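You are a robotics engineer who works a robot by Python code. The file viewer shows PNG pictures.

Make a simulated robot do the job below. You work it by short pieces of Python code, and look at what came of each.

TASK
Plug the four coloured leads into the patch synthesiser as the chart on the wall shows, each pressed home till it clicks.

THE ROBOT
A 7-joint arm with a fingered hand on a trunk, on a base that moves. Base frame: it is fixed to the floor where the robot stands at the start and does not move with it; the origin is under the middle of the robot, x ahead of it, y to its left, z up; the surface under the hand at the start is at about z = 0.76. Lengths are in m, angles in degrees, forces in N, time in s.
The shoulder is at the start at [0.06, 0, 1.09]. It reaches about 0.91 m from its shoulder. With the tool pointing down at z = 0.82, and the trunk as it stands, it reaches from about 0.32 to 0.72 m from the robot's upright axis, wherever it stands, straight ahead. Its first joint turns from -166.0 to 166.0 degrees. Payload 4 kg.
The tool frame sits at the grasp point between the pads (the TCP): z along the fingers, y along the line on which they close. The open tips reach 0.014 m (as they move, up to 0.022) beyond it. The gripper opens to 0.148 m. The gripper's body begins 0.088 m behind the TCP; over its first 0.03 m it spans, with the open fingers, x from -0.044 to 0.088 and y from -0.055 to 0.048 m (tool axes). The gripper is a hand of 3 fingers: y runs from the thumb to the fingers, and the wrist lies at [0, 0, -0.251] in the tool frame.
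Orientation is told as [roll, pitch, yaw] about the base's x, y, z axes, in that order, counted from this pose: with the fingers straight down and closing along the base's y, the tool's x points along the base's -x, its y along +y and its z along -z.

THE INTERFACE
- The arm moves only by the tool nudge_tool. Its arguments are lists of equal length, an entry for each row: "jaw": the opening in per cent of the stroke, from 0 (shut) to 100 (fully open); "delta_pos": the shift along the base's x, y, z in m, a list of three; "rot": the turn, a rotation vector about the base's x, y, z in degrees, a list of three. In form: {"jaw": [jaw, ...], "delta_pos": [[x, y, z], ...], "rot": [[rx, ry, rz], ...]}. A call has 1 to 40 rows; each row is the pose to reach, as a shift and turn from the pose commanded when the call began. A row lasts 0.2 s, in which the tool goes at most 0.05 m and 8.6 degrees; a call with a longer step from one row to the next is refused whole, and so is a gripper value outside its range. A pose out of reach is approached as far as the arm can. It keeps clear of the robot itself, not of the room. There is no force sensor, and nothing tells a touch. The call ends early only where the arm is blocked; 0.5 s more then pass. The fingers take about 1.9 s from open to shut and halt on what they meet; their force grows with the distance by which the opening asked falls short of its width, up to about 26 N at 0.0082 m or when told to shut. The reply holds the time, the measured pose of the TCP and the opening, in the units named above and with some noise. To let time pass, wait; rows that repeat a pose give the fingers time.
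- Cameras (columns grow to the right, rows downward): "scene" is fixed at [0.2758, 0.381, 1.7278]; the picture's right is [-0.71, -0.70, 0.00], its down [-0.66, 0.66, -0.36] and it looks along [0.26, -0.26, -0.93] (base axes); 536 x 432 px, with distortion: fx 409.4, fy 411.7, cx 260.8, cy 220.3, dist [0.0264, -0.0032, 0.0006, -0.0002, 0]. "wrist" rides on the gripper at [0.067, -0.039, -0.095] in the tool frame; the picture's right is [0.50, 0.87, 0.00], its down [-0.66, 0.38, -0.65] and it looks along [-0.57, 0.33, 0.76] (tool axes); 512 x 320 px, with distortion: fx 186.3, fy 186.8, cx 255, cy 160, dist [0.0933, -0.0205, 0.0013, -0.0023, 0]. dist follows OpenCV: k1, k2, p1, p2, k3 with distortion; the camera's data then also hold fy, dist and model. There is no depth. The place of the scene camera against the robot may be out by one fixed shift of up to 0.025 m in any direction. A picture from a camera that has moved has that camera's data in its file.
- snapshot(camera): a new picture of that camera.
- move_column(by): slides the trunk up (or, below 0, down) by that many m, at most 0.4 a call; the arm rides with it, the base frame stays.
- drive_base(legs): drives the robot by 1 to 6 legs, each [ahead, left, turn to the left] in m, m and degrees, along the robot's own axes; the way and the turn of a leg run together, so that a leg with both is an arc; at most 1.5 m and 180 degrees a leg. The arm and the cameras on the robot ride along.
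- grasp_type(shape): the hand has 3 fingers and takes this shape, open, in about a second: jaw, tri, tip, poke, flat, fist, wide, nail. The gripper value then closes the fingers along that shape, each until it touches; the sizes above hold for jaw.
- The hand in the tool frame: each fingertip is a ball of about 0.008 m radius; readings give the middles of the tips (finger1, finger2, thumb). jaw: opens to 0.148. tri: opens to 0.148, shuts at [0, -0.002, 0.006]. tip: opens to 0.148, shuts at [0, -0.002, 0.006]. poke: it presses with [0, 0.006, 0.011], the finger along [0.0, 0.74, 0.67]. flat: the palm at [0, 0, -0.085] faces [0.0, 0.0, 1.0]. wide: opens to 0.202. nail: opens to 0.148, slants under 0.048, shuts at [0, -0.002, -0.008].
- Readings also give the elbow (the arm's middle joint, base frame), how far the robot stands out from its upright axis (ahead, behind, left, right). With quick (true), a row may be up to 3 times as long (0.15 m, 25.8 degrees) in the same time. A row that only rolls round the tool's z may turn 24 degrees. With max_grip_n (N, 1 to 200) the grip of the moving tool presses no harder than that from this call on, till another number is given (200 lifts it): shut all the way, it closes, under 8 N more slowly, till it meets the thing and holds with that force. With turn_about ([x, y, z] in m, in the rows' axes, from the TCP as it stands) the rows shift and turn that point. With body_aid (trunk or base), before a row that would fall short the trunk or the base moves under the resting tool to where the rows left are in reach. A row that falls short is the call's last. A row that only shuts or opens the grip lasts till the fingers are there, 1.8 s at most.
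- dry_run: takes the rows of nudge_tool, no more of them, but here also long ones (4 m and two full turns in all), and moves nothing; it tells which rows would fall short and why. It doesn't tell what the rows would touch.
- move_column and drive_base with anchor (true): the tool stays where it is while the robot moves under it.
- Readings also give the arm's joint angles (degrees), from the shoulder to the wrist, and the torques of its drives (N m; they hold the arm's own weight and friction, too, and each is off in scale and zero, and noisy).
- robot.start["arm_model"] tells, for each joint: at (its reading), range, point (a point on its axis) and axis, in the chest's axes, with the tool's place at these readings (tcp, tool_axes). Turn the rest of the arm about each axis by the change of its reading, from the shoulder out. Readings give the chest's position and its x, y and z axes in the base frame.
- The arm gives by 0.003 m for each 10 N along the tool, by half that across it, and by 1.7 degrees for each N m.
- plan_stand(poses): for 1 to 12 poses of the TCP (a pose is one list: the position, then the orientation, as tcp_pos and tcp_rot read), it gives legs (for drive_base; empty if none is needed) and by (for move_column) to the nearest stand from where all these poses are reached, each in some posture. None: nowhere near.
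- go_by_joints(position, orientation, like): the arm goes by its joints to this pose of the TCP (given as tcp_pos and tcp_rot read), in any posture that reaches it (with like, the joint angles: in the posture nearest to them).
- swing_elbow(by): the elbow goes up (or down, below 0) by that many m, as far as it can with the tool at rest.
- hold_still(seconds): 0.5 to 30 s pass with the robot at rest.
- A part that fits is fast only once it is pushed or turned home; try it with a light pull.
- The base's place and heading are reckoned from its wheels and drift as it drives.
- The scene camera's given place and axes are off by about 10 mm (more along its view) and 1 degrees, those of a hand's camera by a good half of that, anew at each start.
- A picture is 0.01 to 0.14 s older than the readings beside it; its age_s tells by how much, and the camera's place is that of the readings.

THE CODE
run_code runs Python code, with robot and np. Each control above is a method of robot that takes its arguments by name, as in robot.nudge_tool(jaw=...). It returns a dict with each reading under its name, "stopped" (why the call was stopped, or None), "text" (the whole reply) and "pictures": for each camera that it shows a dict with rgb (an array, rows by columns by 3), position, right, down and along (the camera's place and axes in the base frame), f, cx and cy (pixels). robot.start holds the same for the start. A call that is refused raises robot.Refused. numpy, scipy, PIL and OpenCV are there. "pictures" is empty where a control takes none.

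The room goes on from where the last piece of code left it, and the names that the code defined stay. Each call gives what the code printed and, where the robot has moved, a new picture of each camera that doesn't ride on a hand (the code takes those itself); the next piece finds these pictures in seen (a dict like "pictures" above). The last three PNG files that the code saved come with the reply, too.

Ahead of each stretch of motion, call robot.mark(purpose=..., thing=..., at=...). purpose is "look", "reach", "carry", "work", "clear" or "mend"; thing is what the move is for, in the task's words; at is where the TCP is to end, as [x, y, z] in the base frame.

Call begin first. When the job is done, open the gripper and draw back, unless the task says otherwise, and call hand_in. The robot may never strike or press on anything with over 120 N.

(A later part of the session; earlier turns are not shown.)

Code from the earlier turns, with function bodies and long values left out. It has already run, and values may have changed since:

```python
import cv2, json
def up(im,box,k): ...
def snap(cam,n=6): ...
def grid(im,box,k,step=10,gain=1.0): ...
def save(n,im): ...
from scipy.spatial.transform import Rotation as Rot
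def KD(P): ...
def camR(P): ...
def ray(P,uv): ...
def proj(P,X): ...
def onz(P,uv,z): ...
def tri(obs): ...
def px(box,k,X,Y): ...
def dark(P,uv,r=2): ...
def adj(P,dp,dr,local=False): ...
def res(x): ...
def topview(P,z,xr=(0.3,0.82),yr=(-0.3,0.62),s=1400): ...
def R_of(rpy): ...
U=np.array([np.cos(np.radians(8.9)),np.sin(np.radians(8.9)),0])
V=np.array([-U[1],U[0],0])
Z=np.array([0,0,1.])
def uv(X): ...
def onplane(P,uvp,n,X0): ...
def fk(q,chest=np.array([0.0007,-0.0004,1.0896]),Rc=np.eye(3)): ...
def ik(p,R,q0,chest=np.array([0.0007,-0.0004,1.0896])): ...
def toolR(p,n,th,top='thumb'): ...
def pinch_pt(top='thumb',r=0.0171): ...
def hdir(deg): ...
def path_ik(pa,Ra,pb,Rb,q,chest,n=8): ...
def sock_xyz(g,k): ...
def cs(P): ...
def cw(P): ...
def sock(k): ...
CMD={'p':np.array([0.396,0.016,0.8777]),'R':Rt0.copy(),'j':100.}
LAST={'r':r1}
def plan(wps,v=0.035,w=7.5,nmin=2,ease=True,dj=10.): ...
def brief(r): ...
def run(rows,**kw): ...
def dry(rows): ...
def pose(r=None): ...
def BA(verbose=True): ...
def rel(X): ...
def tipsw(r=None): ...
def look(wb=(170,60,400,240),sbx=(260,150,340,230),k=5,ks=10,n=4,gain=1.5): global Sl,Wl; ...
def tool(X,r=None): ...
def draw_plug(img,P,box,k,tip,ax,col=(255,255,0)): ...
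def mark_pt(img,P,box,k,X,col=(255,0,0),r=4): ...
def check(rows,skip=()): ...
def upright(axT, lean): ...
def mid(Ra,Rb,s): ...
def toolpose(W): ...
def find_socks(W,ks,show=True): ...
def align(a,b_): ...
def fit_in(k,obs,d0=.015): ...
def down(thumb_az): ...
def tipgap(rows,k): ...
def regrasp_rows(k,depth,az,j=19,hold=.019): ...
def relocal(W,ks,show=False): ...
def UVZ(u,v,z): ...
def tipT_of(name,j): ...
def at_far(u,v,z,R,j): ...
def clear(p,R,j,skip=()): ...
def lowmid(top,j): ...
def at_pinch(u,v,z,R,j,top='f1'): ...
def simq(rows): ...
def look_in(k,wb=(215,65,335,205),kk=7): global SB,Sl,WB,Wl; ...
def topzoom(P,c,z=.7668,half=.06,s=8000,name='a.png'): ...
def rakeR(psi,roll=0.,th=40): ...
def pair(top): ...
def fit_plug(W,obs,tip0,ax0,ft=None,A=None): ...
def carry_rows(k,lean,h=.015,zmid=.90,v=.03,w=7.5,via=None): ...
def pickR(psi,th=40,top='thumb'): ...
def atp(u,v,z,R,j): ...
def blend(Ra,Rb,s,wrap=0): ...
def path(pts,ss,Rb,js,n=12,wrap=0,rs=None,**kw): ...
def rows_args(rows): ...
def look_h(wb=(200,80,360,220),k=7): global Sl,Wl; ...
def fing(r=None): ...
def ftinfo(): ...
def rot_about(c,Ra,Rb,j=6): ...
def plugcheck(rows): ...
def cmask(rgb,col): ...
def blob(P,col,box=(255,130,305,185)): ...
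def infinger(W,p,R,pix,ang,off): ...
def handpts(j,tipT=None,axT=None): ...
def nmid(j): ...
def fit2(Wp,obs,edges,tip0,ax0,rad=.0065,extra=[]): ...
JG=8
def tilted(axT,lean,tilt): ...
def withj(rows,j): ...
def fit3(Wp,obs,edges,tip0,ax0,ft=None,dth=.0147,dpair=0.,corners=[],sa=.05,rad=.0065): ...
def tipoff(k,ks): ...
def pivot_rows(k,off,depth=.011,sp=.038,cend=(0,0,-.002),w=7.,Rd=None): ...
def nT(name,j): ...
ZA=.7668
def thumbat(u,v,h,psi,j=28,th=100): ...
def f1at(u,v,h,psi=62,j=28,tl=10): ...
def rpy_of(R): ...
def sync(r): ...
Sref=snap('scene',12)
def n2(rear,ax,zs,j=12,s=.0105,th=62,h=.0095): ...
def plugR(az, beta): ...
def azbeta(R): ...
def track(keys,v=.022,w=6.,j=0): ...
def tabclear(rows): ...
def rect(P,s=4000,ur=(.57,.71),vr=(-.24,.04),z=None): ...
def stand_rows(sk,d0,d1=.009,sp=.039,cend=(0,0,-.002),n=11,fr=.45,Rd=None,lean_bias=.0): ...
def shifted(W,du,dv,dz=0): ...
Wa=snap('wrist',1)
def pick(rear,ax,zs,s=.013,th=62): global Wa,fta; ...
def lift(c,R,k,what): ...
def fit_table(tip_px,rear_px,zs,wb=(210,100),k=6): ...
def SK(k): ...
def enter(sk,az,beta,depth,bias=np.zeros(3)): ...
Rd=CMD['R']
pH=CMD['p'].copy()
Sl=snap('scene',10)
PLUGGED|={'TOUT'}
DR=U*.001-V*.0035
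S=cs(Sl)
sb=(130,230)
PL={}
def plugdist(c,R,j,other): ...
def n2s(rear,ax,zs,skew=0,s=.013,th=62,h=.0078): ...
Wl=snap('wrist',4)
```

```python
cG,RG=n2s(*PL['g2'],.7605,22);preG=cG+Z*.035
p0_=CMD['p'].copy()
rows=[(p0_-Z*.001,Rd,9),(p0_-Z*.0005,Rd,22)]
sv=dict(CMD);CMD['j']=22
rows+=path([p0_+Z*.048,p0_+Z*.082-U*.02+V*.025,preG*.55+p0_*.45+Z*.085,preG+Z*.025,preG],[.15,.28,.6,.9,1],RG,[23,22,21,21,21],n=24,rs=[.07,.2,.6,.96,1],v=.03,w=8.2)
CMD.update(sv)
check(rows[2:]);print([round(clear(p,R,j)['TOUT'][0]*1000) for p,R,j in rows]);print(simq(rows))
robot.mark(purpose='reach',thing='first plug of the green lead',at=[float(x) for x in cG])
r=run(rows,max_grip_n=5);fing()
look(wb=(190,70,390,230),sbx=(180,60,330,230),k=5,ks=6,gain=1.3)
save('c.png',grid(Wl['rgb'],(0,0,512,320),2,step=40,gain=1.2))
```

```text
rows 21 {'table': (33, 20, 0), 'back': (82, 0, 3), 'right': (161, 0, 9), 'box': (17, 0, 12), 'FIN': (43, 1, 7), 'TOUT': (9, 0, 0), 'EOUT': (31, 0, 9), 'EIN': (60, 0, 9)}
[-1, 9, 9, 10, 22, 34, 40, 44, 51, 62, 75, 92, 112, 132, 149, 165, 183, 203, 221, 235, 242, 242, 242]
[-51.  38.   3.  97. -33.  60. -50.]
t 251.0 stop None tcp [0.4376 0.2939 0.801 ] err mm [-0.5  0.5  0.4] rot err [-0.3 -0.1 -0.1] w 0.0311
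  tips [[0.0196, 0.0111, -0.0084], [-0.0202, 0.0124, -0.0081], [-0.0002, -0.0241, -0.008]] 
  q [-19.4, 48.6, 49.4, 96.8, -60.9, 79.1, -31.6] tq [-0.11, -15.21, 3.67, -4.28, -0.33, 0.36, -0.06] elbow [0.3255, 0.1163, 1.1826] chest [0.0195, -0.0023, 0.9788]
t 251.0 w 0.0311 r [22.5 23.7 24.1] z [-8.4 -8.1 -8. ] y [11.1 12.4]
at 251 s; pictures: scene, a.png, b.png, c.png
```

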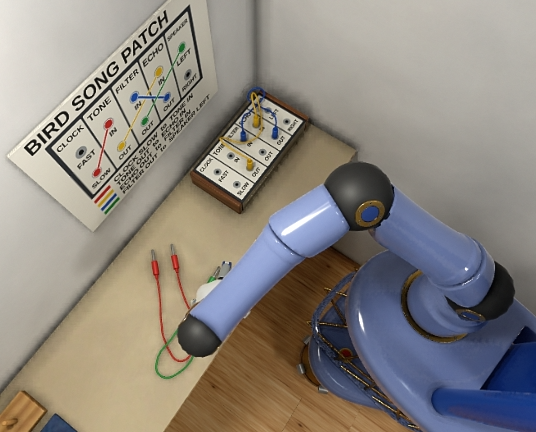

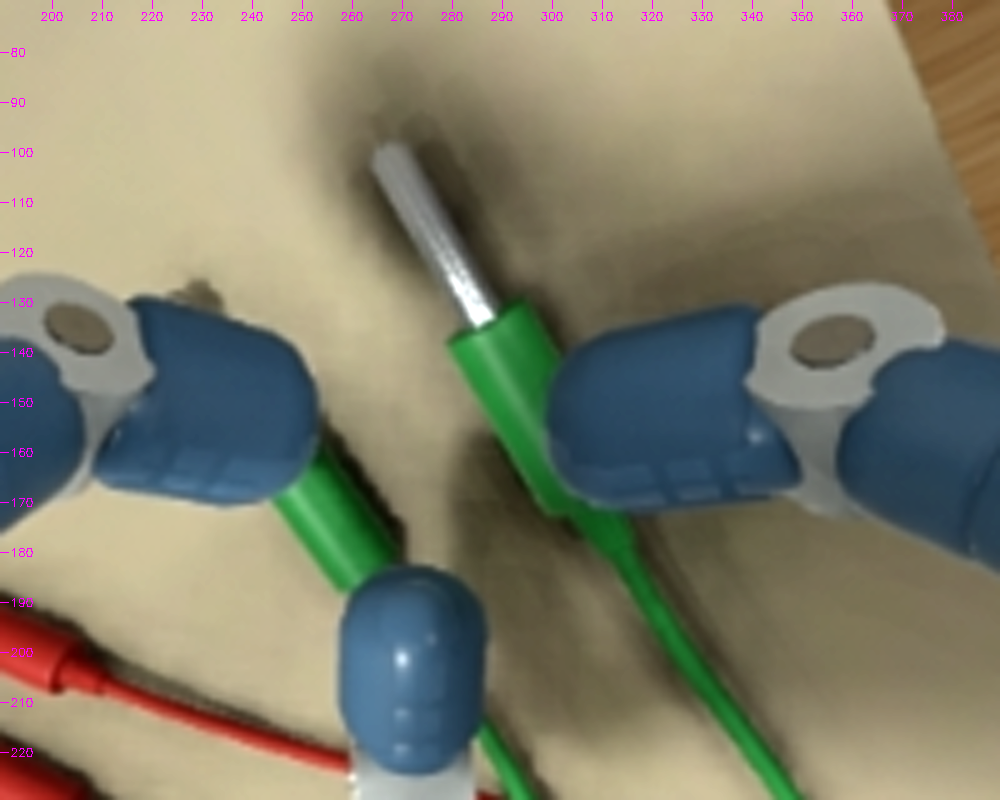

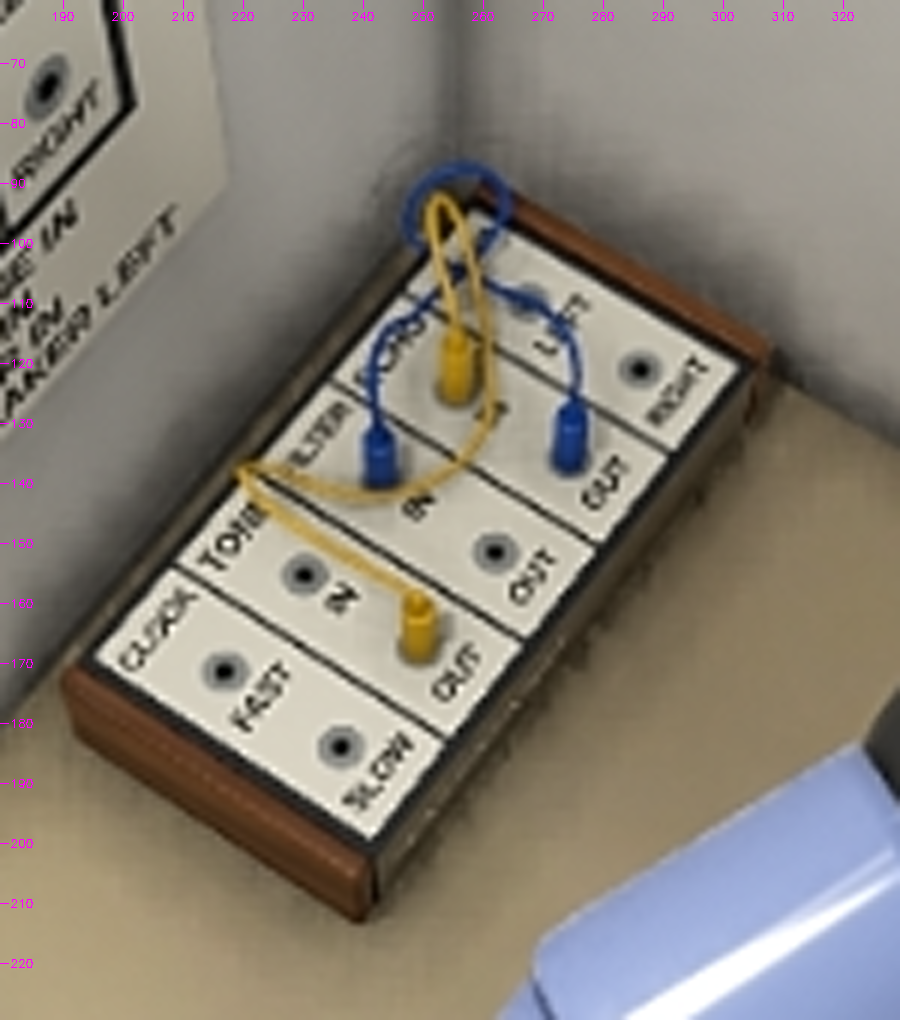

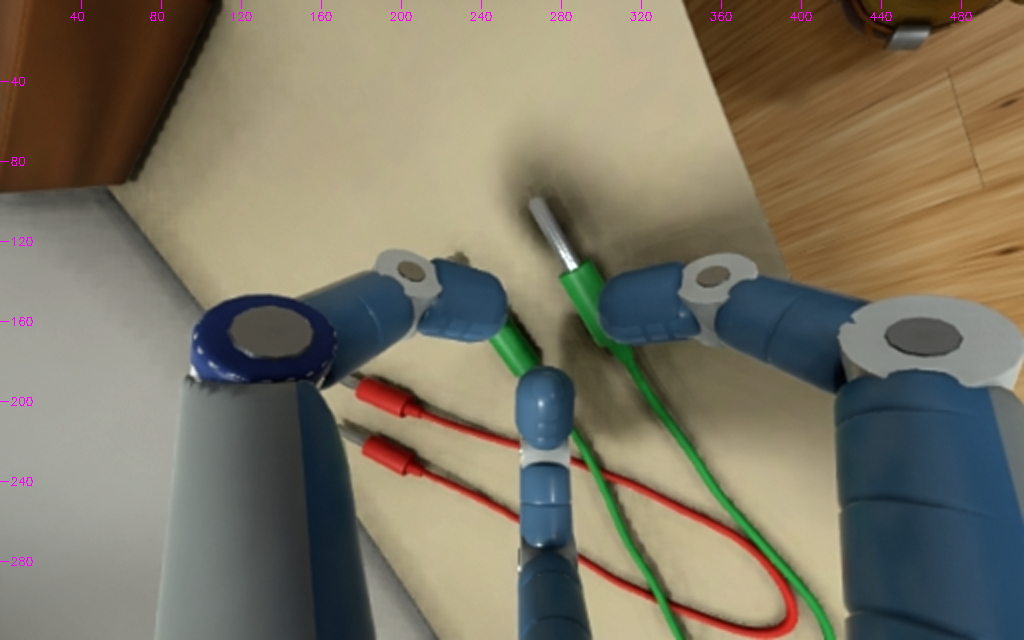

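```python
W=cw(Wl);wb=(190,70);p,R=toolpose(Wl);dpc=p-CMD['p']
tB=onz(W,px(wb,5,392,162),ZA)[0];fB=onz(W,px(wb,5,489,322),ZA)[0];eB=onz(W,px(wb,5,622,553),ZA)[0]
print(uv(tB),uv(fB),uv(eB),np.linalg.norm(tB-fB),np.linalg.norm(tB-eB),dpc)
axB=(tB-eB)/np.linalg.norm(tB-eB);print(np.degrees(np.arctan2(axB[1],axB[0])))
rB=(fB-axB*.032+eB+axB*.0105)/2-dpc*[1,1,0];print(uv(rB))
def pick(rear,ax,zs,s=.013,th=62,skew=0,j=21):
    c,R=n2s(rear,ax,zs,skew,s=s,th=th);check([(c,R,j)])
    d=CMD['p'][2]-c[2]
    rows=[(c+Z*h,R,j) for h in (.024,.013,.005,.0015,0) if h<d-.004]
    r=run(rows);fing();print((tipsw()[:,2]-zs).round(4))
    r=run([(c,R,0)],max_grip_n=5);fing();print((tipsw()[:,2]-zs).round(4))
    global Wa,fta
    Wa=snap('wrist',2);fta=np.array(r['fingertips']);save('c.png',grid(Wa['rgb'],(210,100,370,230),6,gain=1.4))
    return c,R
cB,RB=pick(rB,axB,.7600,skew=22,s=.0135);lift(cB,RB,'LEFT','first plug of the green lead, to SPEAKER LEFT')
look(wb=(210,100,370,230),sbx=(170,230,270,330),k=6,ks=8,gain=1.4,n=3)
```

```text
[0.4768 0.1874 0.7668] [0.4745 0.2151 0.7668] [0.4723 0.2576 0.7668] 0.027806474575034542 0.0703123446272482 [-0.0003 -0.      0.0007]
-77.38347215092897
[0.473  0.2471 0.7668]
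rows 1 {'table': (-3, 0, 0), 'back': (232, 0, 9), 'right': (462, 0, 15), 'box': (147, 0, 15), 'FIN': (318, 0, 15), 'TOUT': (243, 0, 15), 'EOUT': (344, 0, 15), 'EIN': (366, 0, 15)}
t 252.4 stop None tcp [0.4377 0.2941 0.7675] err mm [-0.6 -1.   2.4] rot err [-0.3  0.1  0.2] w 0.0311
  tips [[0.0196, 0.0111, -0.0084], [-0.0201, 0.0111, -0.0081], [-0.0002, -0.0241, -0.008]] 
  q [-20.9, 51.8, 47.0, 97.6, -63.7, 75.9, -29.5] tq [-0.18, -14.05, 3.42, -3.45, -0.03, 0.12, -0.08] elbow [0.3314, 0.1218, 1.167] chest [0.0195, -0.0023, 0.9788]
t 252.4 w 0.0311 r [22.5 23.  24.1] z [-8.4 -8.1 -8. ] y [11.1 11.1]
[0.0097 0.0093 0.0259]
t 253.7 stop None tcp [0.4378 0.2941 0.7672] err mm [-0.5 -1.   2.1] rot err [-0.3  0.1  0.2] w 0.0162
  tips [[0.0138, 0.0066, -0.0076], [-0.0129, 0.0069, -0.0092], [0.0, -0.0156, -0.0096]] 
  q [-21.0, 51.8, 46.9, 97.6, -63.7, 75.9, -29.5] tq [0.07, -15.8, 3.94, -3.65, -0.29, 0.49, -0.07] elbow [0.3314, 0.1218, 1.167] chest [0.0196, -0.0022, 0.9787]
t 253.7 w 0.0162 r [15.3 14.6 15.6] z [-7.6 -9.2 -9.6] y [6.6 6.9]
[0.0108 0.012  0.023 ]
t 255.0 stop None tcp [0.4386 0.2942 0.7897] err mm [ 0.3 -0.9  1.6] rot err [-0.3  0.1  0.2] w 0.0155
  tips [[0.0138, 0.0066, -0.0076], [-0.0129, 0.0069, -0.0092], [0.0, -0.0156, -0.0096]] 
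  q [-20.2, 49.2, 48.1, 97.4, -61.7, 77.4, -31.4] tq [-0.36, -15.22, 3.47, -4.09, -0.29, 0.54, -0.15] elbow [0.3246, 0.1179, 1.1818] chest [0.0196, -0.0022, 0.9787]
t 255.0 w 0.0155 r [15.3 14.6 15.6] z [-7.6 -9.2 -9.6] y [6.6 6.9]
at 255 s; pictures: scene, c.png, a.png, b.png
```

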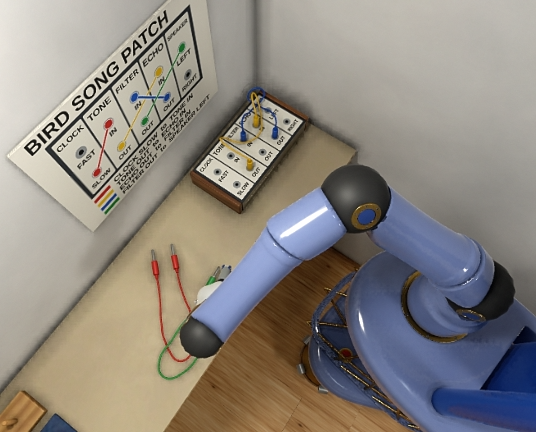

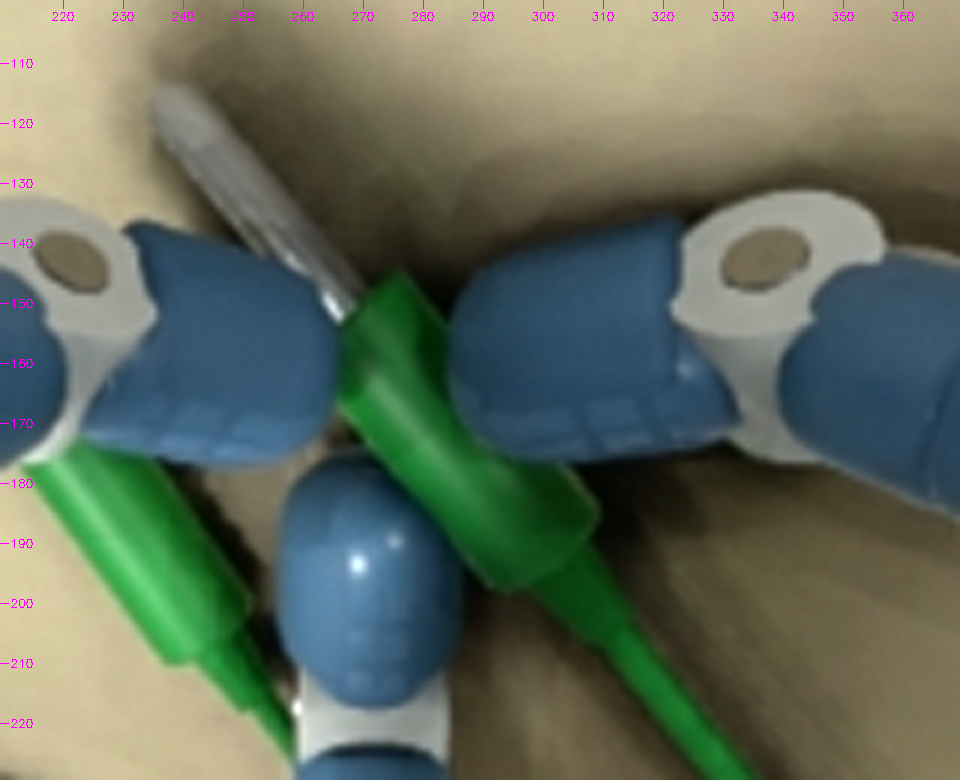

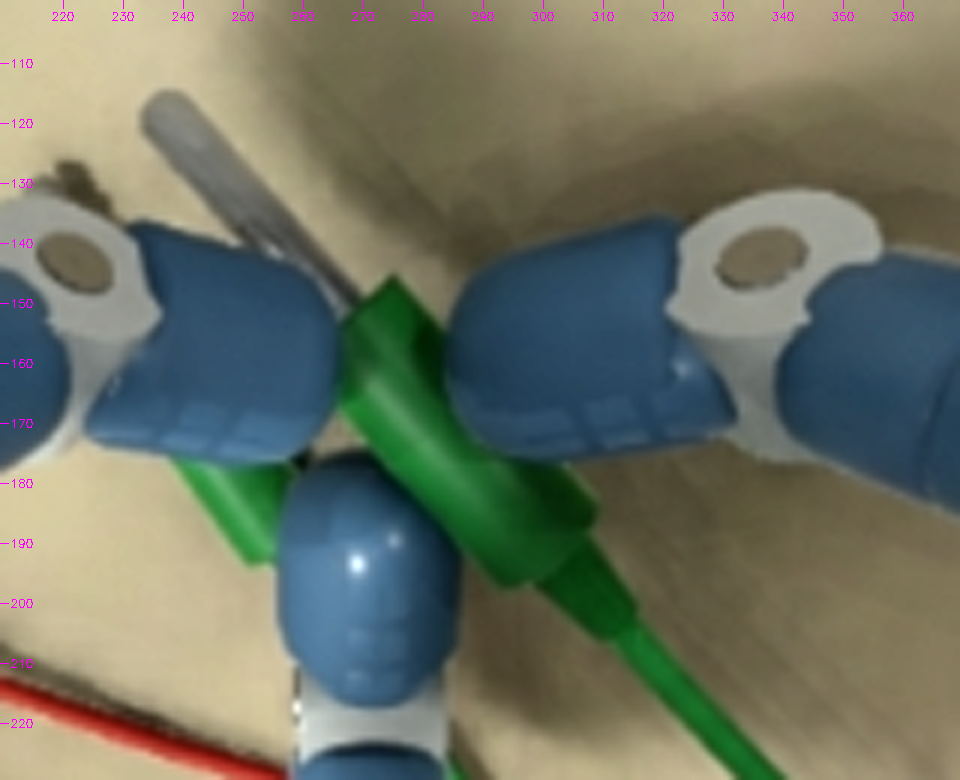

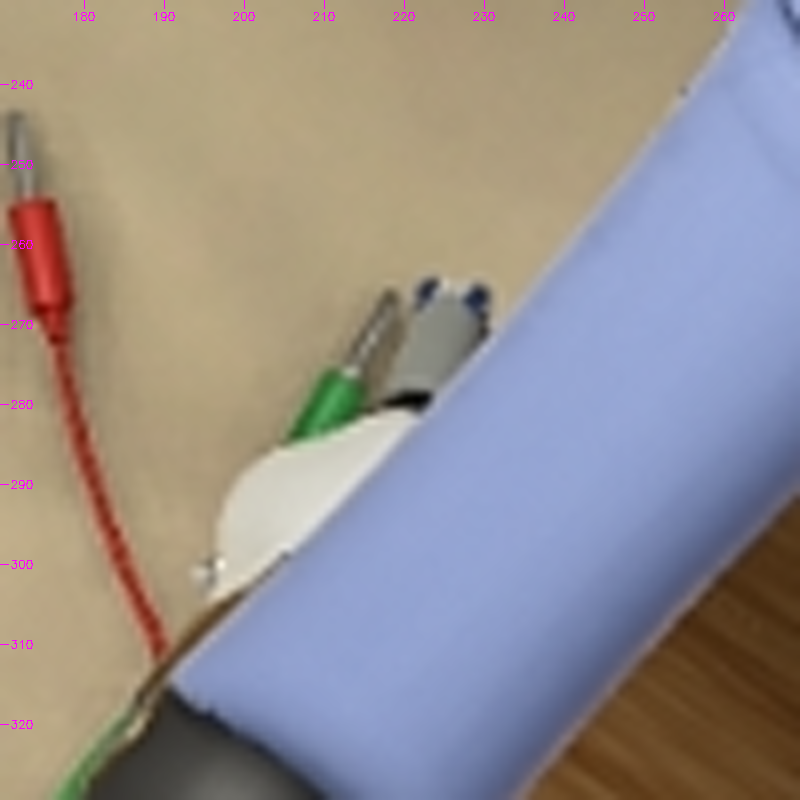

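```python
tip0,ax0=fit_table((181,114),(553,550),.7605)
W=cw(Wl);wb=(210,100);ft=np.array(LAST['r']['fingertips'])
obs=[(W,px(wb,6,170,119),.003,.6),(W,px(wb,6,552,548),.062,.9),(W,px(wb,6,622,626),.0725,.9)]
edges=[px(wb,6,*e) for e in [(402,283),(442,330),(568,468),(594,503),(342,408),(430,508),(500,582)]]
tipT,axT=fit3(Wl,obs,edges,tip0,ax0,ft,dth=None,corners=[(px(wb,6,395,274),.03)],sa=.03);ftinfo()
az0,b0=azbeta(CMD['R']);print(az0,b0)
for az in (-184,-178,-172):
    for beta in (80,76):
        Rx=plugR(az,beta);print(az,beta,end=' ');check([(sock('LEFT')-Rx@tipT,Rx,JG)])
AZ=-177
Ri=plugR(AZ,77);ti=SK('LEFT')+Z*.032-Ri@tipT;u0,v0,z0=uv(CMD['p'])
keys=[(CMD['p'].copy(),az0,b0),(UVZ(.485,.225,.90),-76,12),(UVZ(.475,.20,1.04),-110,35),(UVZ(.455,.10,1.135),-155,62),(UVZ(.447,-.04,1.145),-174,75),(UVZ(.45,-.15,1.13),AZ,77),(UVZ(.53,-.193,1.03),AZ,77),(ti+Z*.045-U*.04,AZ,77),(ti,AZ,77)]
rows=track(keys,v=.029,w=7)
check(withj(rows,JG));plugcheck(rows);print(len(rows),simq(rows));dry(rows)
```

```text
on table: length 58.4 [ 0.0096 -0.0316  0.0153] [ 0.1887 -0.8645  0.4658] [12.7 13.9 15. ]
tip [ 0.0084 -0.0323  0.0155] ax [ 0.173  -0.8729  0.4561] res [ 0.  -0.1  0.1  0.2 -0.2 -0.1  0.3 -0.3  0.9 -1.1  0.2  0.6 -0.9 -0.1  0.3 -0.3] sd [0.6 0.4 1.1] moved mm [-1.2 -0.7  0.2]
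  tips along [43.5 49.1 27.4] across [ -2.4  -3.7 -14.5] dist [13.3 13.5 15. ]
-65.34818286735468 -0.4066210440615566
-184 80 rows 1 {'table': (61, 0, 15), 'back': (71, 0, 1), 'right': (19, 0, 9), 'box': (7, 0, 15), 'FIN': (45, 0, 3), 'TOUT': (63, 0, 21), 'EOUT': (18, 0, 21), 'EIN': (9, 0, 2)}
-184 76 rows 1 {'table': (65, 0, 13), 'back': (67, 0, 1), 'right': (18, 0, 9), 'box': (11, 0, 13), 'FIN': (46, 0, 3), 'TOUT': (64, 0, 21), 'EOUT': (17, 0, 21), 'EIN': (11, 0, 2)}
-178 80 rows 1 {'table': (61, 0, 15), 'back': (74, 0, 1), 'right': (18, 0, 9), 'box': (7, 0, 15), 'FIN': (46, 0, 3), 'TOUT': (75, 0, 21), 'EOUT': (20, 0, 21), 'EIN': (9, 0, 2)}
-178 76 rows 1 {'table': (65, 0, 13), 'back': (70, 0, 7), 'right': (17, 0, 9), 'box': (11, 0, 13), 'FIN': (47, 0, 3), 'TOUT': (75, 0, 21), 'EOUT': (18, 0, 21), 'EIN': (10, 0, 2)}
-172 80 rows 1 {'table': (61, 0, 15), 'back': (71, 0, 7), 'right': (17, 0, 9), 'box': (7, 0, 15), 'FIN': (49, 0, 3), 'TOUT': (87, 0, 21), 'EOUT': (23, 0, 21), 'EIN': (10, 0, 1)}
-172 76 rows 1 {'table': (65, 0, 13), 'back': (67, 0, 7), 'right': (17, 0, 9), 'box': (11, 0, 13), 'FIN': (48, 0, 3), 'TOUT': (87, 0, 21), 'EOUT': (21, 0, 21), 'EIN': (10, 0, 2)}
rows 40 {'table': (34, 0, 6), 'back': (70, 39, 7), 'right': (13, 37, 9), 'box': (42, 39, 15), 'FIN': (71, 39, 3), 'TOUT': (89, 39, 21), 'EOUT': (36, 39, 21), 'EIN': (35, 39, 1)}
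plug clearance [34, 59, 87, 113, 137, 161, 184, 206, 227, 245, 260, 271, 281, 291, 300, 306, 311, 314, 312, 305, 298, 293, 291, 290, 292, 285, 277, 265, 242, 213, 182, 153, 128, 105, 84, 68, 59, 55, 37, 29]
40 [  11.   29.   -5.  109.  112.   17. -134.]
every row is in reach
fingertips at the last pose, as now bent (base frame): [[0.691, -0.092, 0.892], [0.694, -0.117, 0.896], [0.678, -0.109, 0.878]]
at 255 s; pictures: scene
```

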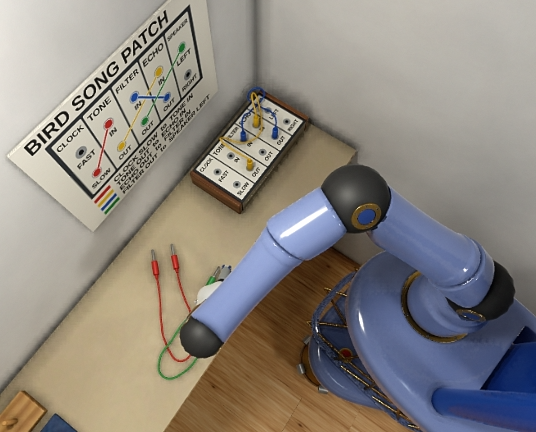

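```python
S=cs(Sl);print([uv(onz(S,np.array(a,float),.7605))[0].round(4) for a in [(357,150),(335,138),(312,125)]])
rows=track(keys[:5],v=.029,w=7)
r=run(rows);fing();print(uv(np.array(r['elbow'])))
Wl=snap('wrist',1);Sl=snap('scene',1)
p,R=toolpose(Wl);im=grid(Wl['rgb'],(210,100,370,230),6,gain=1.3);draw_plug(im,cw(Wl),(210,100),6,p+R@tipT,R@axT);save('a.png',im)
save('b.png',grid(Wl['rgb'],(0,0,512,320),2,step=40,gain=1.2));save('c.png',grid(Sl['rgb'],(130,100,400,400),3,step=20))
```

```text
[array([ 0.417 , -0.2715,  0.7605]), array([ 0.4834, -0.269 ,  0.7605]), array([ 0.5553, -0.2675,  0.7605])]
t 260.9 stop None tcp [0.4488 0.0283 1.1471] err mm [ 1.  -1.3  2.1] rot err [-0.   0.  -0.2] w 0.0148
  tips [[0.013, 0.0069, -0.0096], [-0.0129, 0.0069, -0.0092], [0.0, -0.0156, -0.0096]] 
  q [5.4, -31.0, 5.1, 122.4, 10.5, 41.1, -21.9] tq [0.44, -0.76, -0.92, -7.14, 0.03, -0.9, -0.06] elbow [-0.0612, 0.0149, 1.286] chest [0.0203, -0.0021, 0.979]
t 260.9 w 0.0148 r [14.7 14.6 15.6] z [-9.6 -9.2 -9.6] y [6.9 6.9]
[-0.0582  0.0242  1.286 ]
at 262 s; pictures: scene, a.png, b.png, c.png
```

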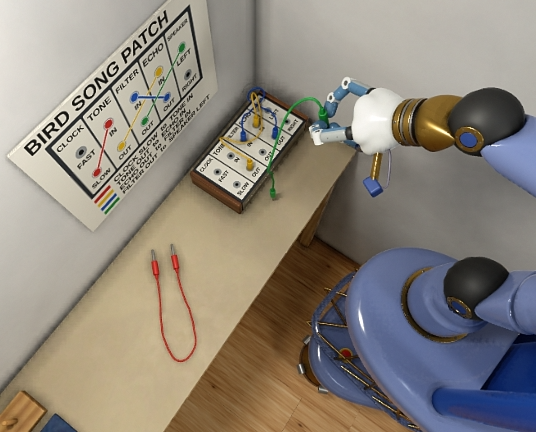

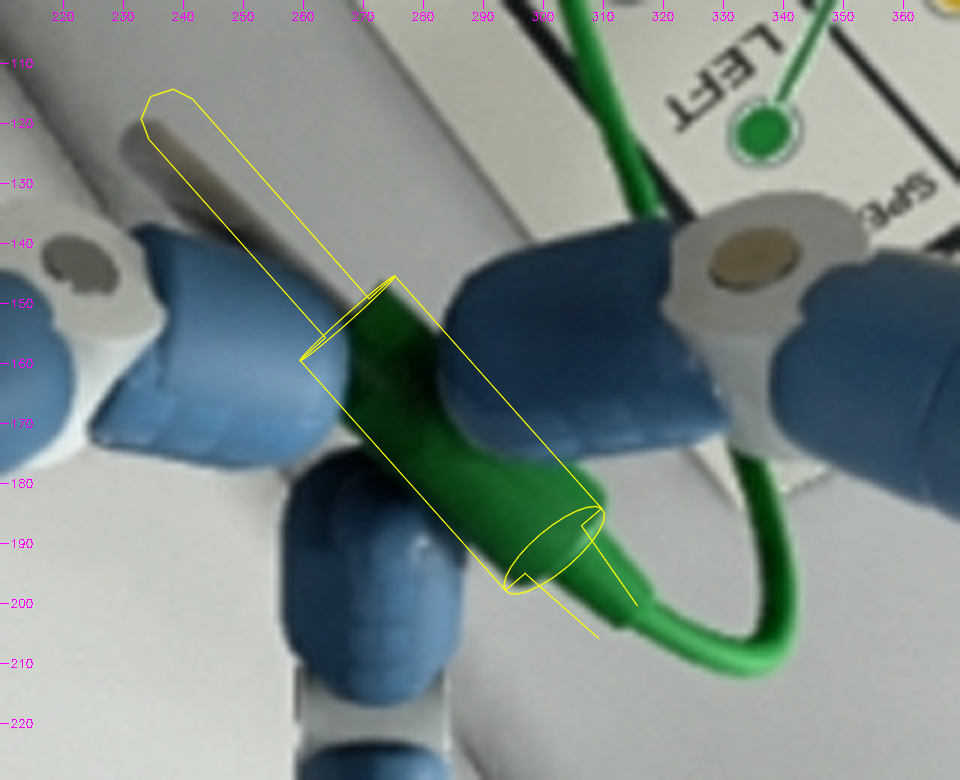

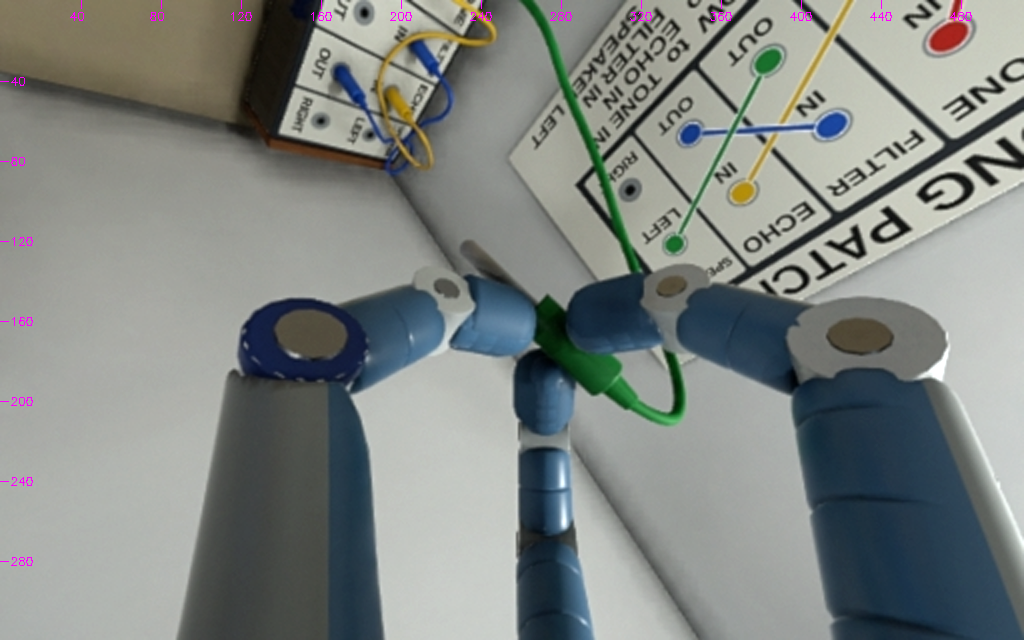

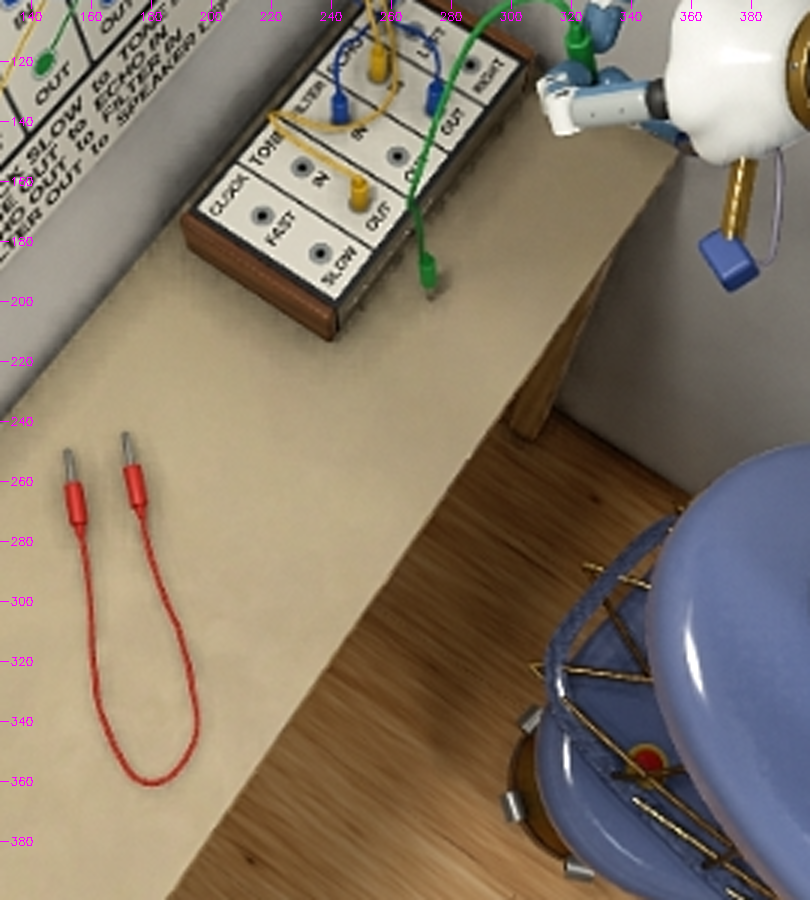

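```python
S=cs(Sref)
print('floor/wall',[uv(onz(S,np.array(a,float),0))[0].round(3) for a in [(316,238),(340,253),(370,272),(400,290)]])
W=cw(Wl);Sl=snap('scene',3);S=cs(Sl)
print('tip',uv(onz(S,px((130,100),3,431,295),.762)+DR))
# the corner of the walls, from the scene and the hand camera
def planeof(P,a,b):
    n=np.cross(ray(P,np.array(a,float))[0],ray(P,np.array(b,float))[0]);n/=np.linalg.norm(n);return n,n@P['position']
n1,d1=planeof(S,(256,5),(255.5,70));n2_,d2=planeof(W,(197,88),(345,315))
for z in (.8,1.0): print('corner',uv(np.linalg.solve(np.array([n1,n2_,Z]),[d1+n1@DR,d2,z])).round(4))
print('table edge/wall',[uv(onz(W,np.array(a,float),.7605))[0].round(4) for a in [(0,35),(60,49),(120,62)]])
save('a.png',grid(Sref['rgb'],(230,0,400,300),3,step=20,gain=1.4))
```

```text
floor/wall [array([ 0.424, -0.275,  0.   ]), array([ 0.303, -0.278,  0.   ]), array([ 0.155, -0.28 ,  0.   ]), array([ 0.015, -0.286,  0.   ])]
tip [[ 0.521  -0.0333  0.762 ]]
corner [ 0.7459 -0.274   0.8   ]
corner [ 0.7451 -0.2752  1.    ]
table edge/wall [array([ 0.4221, -0.2732,  0.7605]), array([ 0.4823, -0.2745,  0.7605]), array([ 0.5684, -0.2725,  0.7605])]
at 262 s; pictures: a.png
```

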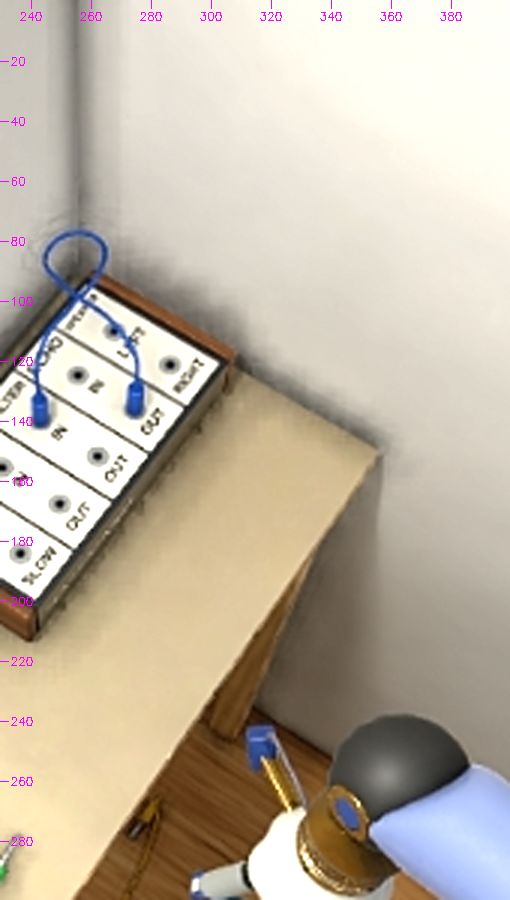

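```python
W=cw(Wl);wb=(210,100);ft=np.array(LAST['r']['fingertips'])
obs=[(W,px(wb,6,149,148),.003,.7),(W,px(wb,6,566,542),.062,1.2),(W,px(wb,6,637,612),.0725,.9)]
edges=[px(wb,6,*e) for e in [(392,293),(437,335),(577,465),(602,492),(345,425),(465,542),(512,582)]]
tipT,axT=fit3(Wl,obs,edges,tipT,axT,ft,dth=None,corners=[(px(wb,6,383,286),.03)],sa=.06);ftinfo()
az0,b0=azbeta(CMD['R']);print(az0,b0);az0=az0-360 if az0>0 else az0
AZ=-176
Ri=plugR(AZ,76);ti=SK('LEFT')+Z*.034+V*.002-Ri@tipT;print(uv(ti))
keys=[(CMD['p'].copy(),az0,b0),(UVZ(.418,-.005,1.165),az0,b0),(UVZ(.405,.0,1.145),AZ,75),(UVZ(.405,-.05,1.085),AZ,76),(UVZ(.43,-.125,1.03),AZ,76),(UVZ(.53,-.185,.985),AZ,76),(ti+Z*.035-U*.04+V*.003,AZ,76),(ti,AZ,76)]
rows=track(keys,v=.022,w=7)
check(withj(rows,JG));plugcheck(rows);print(len(rows),simq(rows))
t=robot.dry_run(**rows_args(rows))['text'];print(t)
```

```text
tip [ 0.005  -0.0332  0.0137] ax [ 0.1006 -0.8995  0.4253] res [-0.5 -0.1 -0.3  0.3  0.3  0.6  0.1  0.4  1.5  0.3  0.6  1.7  0.  -0.  -0.3 -0.5] sd [1.  0.5 1.6] moved mm [-3.5 -1.  -1.7]
  tips along [45.2 47.6 26.3] across [ -3.9  -3.6 -13.5] dist [13.2 13.6 13.7]
-159.2529201118498 72.56838537121479
[ 0.671  -0.2081  0.8836]
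rows 28 {'table': (96, 27, 15), 'back': (69, 27, 1), 'right': (13, 27, 9), 'box': (41, 27, 15), 'FIN': (73, 27, 3), 'TOUT': (85, 27, 21), 'EOUT': (38, 27, 21), 'EIN': (37, 27, 1)}
plug clearance [301, 316, 327, 328, 323, 313, 299, 285, 272, 262, 252, 242, 226, 211, 193, 175, 156, 138, 120, 103, 86, 71, 58, 52, 52, 49, 37, 31]
28 [  11.   28.   -5.  110.  114.   18. -133.]
every row is in reach
fingertips at the last pose, as now bent (base frame): [[0.691, -0.089, 0.895], [0.694, -0.115, 0.897], [0.679, -0.105, 0.879]]
at 262 s; pictures: scene
```

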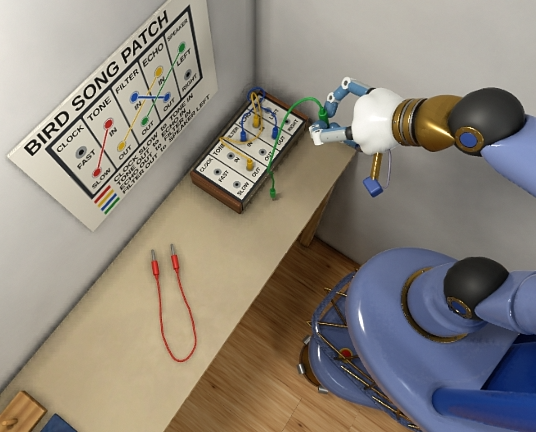

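```python
import inspect
print(uv(CMD['p']),azbeta(CMD['R']) if True else None)
for p,R,j in rows:
    print(uv(p).round(3),uv(p+R@tipT).round(3),np.round(azbeta(R),1))
S=snap('scene',4);W=snap('wrist',3)
save('a.png',cv2.resize(S['rgb'],None,fx=2,fy=2,interpolation=cv2.INTER_CUBIC));save('b.png',grid(W['rgb'],(0,0,512,320),2,step=40,gain=1.2))
```

```text
[ 0.447 -0.04   1.145] (np.float64(-159.2529201118498), np.float64(72.56838537121479))
[ 0.441 -0.031  1.151] [ 0.428 -0.033  1.117] [-159.3   72.6]
[ 0.429 -0.015  1.161] [ 0.416 -0.017  1.127] [-159.3   72.6]
[ 0.418 -0.005  1.165] [ 0.406 -0.006  1.131] [-159.3   72.6]
[ 0.411 -0.002  1.161] [ 0.398 -0.002  1.126] [-165.1   73.3]
[ 0.406 -0.     1.15 ] [0.394 0.002 1.116] [-174.4   74.6]
[ 0.405 -0.002  1.138] [0.394 0.    1.104] [-176.    75.2]
[ 0.405 -0.014  1.121] [ 0.394 -0.012  1.087] [-176.    75.6]
[ 0.404 -0.032  1.103] [ 0.394 -0.03   1.068] [-176.    75.9]
[ 0.405 -0.049  1.086] [ 0.395 -0.047  1.051] [-176.   76.]
[ 0.407 -0.066  1.072] [ 0.397 -0.064  1.037] [-176.   76.]
[ 0.411 -0.084  1.058] [ 0.401 -0.082  1.024] [-176.   76.]
[ 0.418 -0.103  1.046] [ 0.407 -0.101  1.011] [-176.   76.]
[ 0.426 -0.119  1.035] [ 0.415 -0.117  1.   ] [-176.   76.]
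[ 0.436 -0.132  1.025] [ 0.425 -0.13   0.99 ] [-176.   76.]
[ 0.45  -0.144  1.017] [ 0.44  -0.142  0.982] [-176.   76.]
[ 0.468 -0.157  1.01 ] [ 0.457 -0.155  0.975] [-176.   76.]
[ 0.487 -0.168  1.003] [ 0.477 -0.166  0.968] [-176.   76.]
[ 0.507 -0.178  0.995] [ 0.497 -0.175  0.961] [-176.   76.]
[ 0.526 -0.184  0.987] [ 0.516 -0.182  0.952] [-176.   76.]
[ 0.545 -0.188  0.977] [ 0.534 -0.186  0.942] [-176.   76.]
[ 0.563 -0.192  0.966] [ 0.553 -0.19   0.931] [-176.   76.]
[ 0.581 -0.196  0.954] [ 0.571 -0.194  0.92 ] [-176.   76.]
[ 0.599 -0.2    0.942] [ 0.589 -0.197  0.907] [-176.   76.]
[ 0.617 -0.203  0.929] [ 0.607 -0.201  0.894] [-176.   76.]
[ 0.634 -0.206  0.916] [ 0.624 -0.203  0.881] [-176.   76.]
[ 0.651 -0.207  0.902] [ 0.64  -0.205  0.867] [-176.   76.]
[ 0.665 -0.208  0.89 ] [ 0.654 -0.206  0.855] [-176.   76.]
[ 0.671 -0.208  0.884] [ 0.661 -0.206  0.849] [-176.   76.]
at 262 s; pictures: a.png, b.png
```

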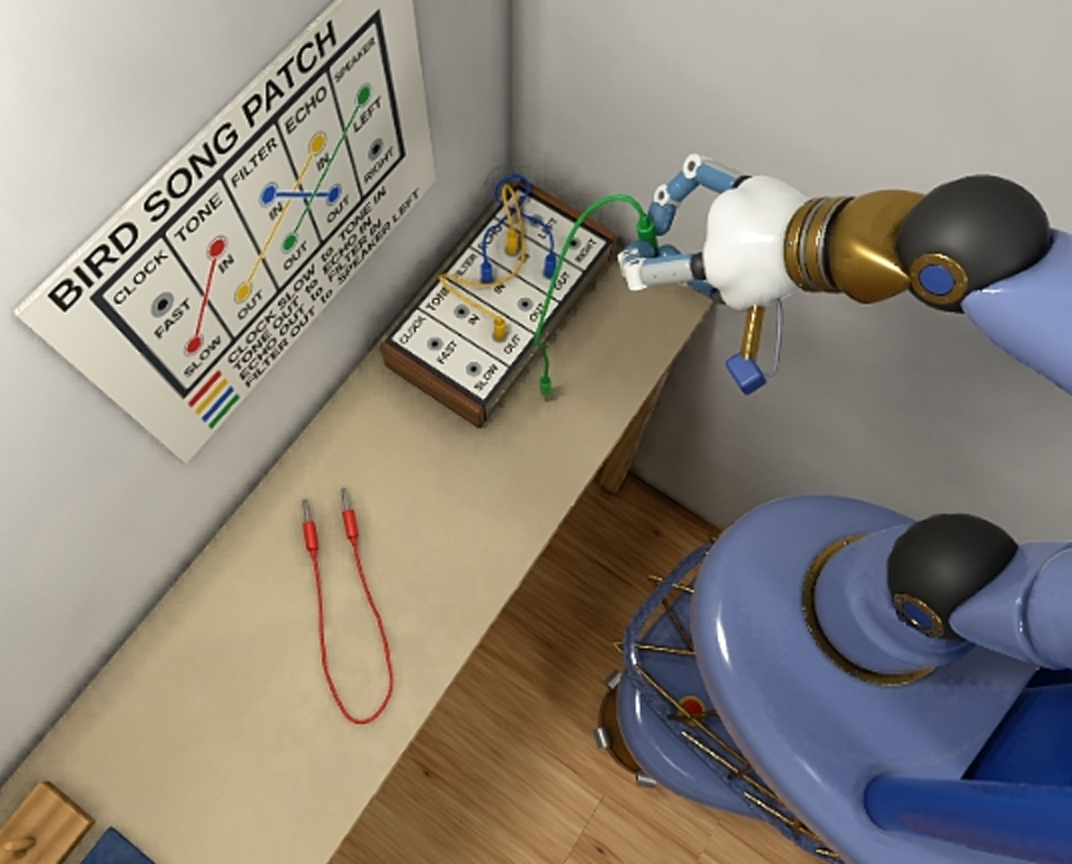

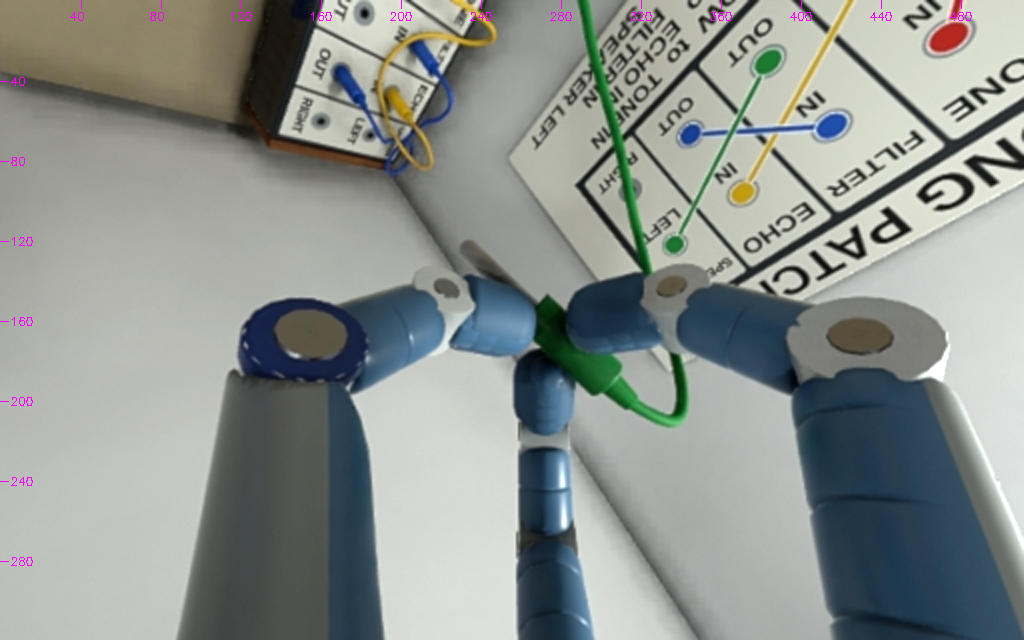

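```python
print(np.degrees(Rot.from_matrix(rows[0][1]@CMD['R'].T).magnitude()))
check(rows);plugcheck(rows)
robot.mark(purpose='carry',thing='green lead, first plug to SPEAKER LEFT',at=[float(x) for x in rows[-1][0]])
r=run(rows)
print(r['elbow'] if 'elbow' in r else list(r.keys()))
look_in('LEFT')
save('c.png',grid(Sl['rgb'],(200,60,400,240),5,step=20))
```

```text
12.038091731857191
rows 28 {'table': (97, 27, 15), 'back': (71, 27, 1), 'right': (15, 27, 9), 'box': (43, 27, 15), 'FIN': (74, 27, 3), 'TOUT': (85, 27, 21), 'EOUT': (38, 27, 21), 'EIN': (38, 27, 1)}
plug clearance [301, 316, 327, 328, 323, 313, 299, 285, 272, 262, 252, 242, 226, 211, 193, 175, 156, 138, 120, 103, 86, 71, 58, 52, 52, 49, 37, 31]
Traceback (most recent call last):
  File "code175", line 4, in <module>
    r=run(rows)
  File "code12", line 30, in run
    r=robot.nudge_tool(**rows_args(rows),**kw)
Refused: row 1 steps farther than a row can; nothing moved
at 262 s; pictures: scene
```

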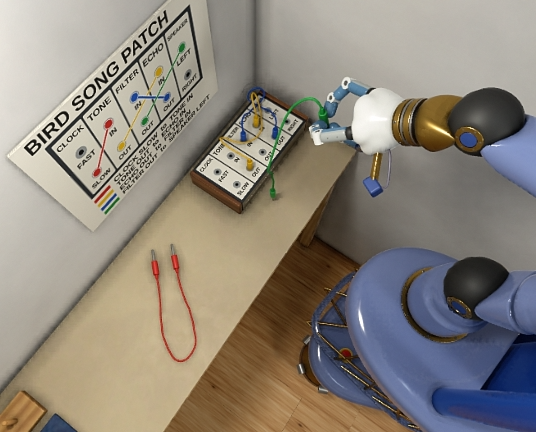

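```python
dR=Rot.from_matrix(rows[0][1].T@CMD['R']).as_rotvec()
rows2=[]
for i,(p,R,j) in enumerate(rows):
    f=max(0,1-(i+.6)/5.)
    Rn=R@Rot.from_rotvec(dR*f).as_matrix()
    rows2.append((p,Rn,j))
Rs=Rot.from_matrix(np.array([CMD['R']]+[r_[1] for r_ in rows2]))
print(np.degrees((Rs[1:]*Rs[:-1].inv()).magnitude()).round(1))
rows=rows2
dry(rows)
assert np.degrees((Rs[1:]*Rs[:-1].inv()).magnitude()).max()<8.5
robot.mark(purpose='carry',thing='green lead, first plug to SPEAKER LEFT',at=[float(x) for x in rows[-1][0]])
r=run(rows)
print({k:r[k] for k in r if 'elbow' in k})
look_in('LEFT')
save('c.png',grid(Sl['rgb'],(200,60,400,240),5,step=20))
```

```text
[1.4 2.4 2.4 3.7 7.1 0.9 0.4 0.3 0.1 0.  0.  0.  0.  0.  0.  0.  0.  0.  0.  0.  0.  0.  0.  0.  0.  0.  0.  0. ]
every row is in reach
fingertips at the last pose, as now bent (base frame): [[0.691, -0.089, 0.895], [0.694, -0.115, 0.897], [0.679, -0.105, 0.879]]
t 269.3 stop stopped in row 26: the arm was blocked; the commanded pose is now the measured one tcp [ 0.6448 -0.1063  0.928 ] err mm [-50.3  -4.5  44.4] rot err [-0.4  0.3  0.2] w 0.0146
  tips [[0.013, 0.0069, -0.0096], [-0.0116, 0.0062, -0.0093], [0.0001, -0.0134, -0.0102]] 
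  q [-106.7, -37.4, -108.7, 117.4, -100.6, 14.9, 60.6] tq [1.37, 4.69, 4.33, -4.9, -0.27, -0.28, -0.04] elbow [0.1736, -0.2005, 1.2371] chest [0.0209, -0.0011, 0.9784]
time_s: 269.3
tcp_pos: [0.6448, -0.1063, 0.928]
tcp_rot: [50.3, -5.3, -81.7]
width: 0.0146
shape: nail
fingertips: [[0.013, 0.0069, -0.0096], [-0.0116, 0.0062, -0.0093], [0.0001, -0.0134, -0.0102]]
joint angles: [-106.7, -37.4, -108.7, 117.4, -100.6, 14.9, 60.6]
joint torques: [1.37, 4.69, 4.33, -4.9, -0.27, -0.28, -0.04]
elbow: [0.1736, -0.2005, 1.2371]
joints allow a turn about the tool's z of: [130.0, -300.0]
trunk travel left (down, up): [-0.414, 0.176]
robot x, y, heading: [0.0216, -0.0028, 0.3]
stands out: [0.644, 0.301, 0.338, 0.269]
chest position: [0.0209, -0.0011, 0.9784]
chest axes: [[1.0, 0.0001, 0.0002], [-0.0001, 1.0, -0.0018], [-0.0002, 0.0018, 1.0]]
stopped in row 26: the arm was blocked; the commanded pose is now the measured one
{'elbow': [0.1736, -0.2005, 1.2371]}
axis [-0.2485 -0.0221 -0.9684] tip-sock mm [-48.4  -7.2  77.9] pic-cmd [-49.4  -5.7  43.8]
at 269 s; pictures: scene, a.png, b.png, c.png
```

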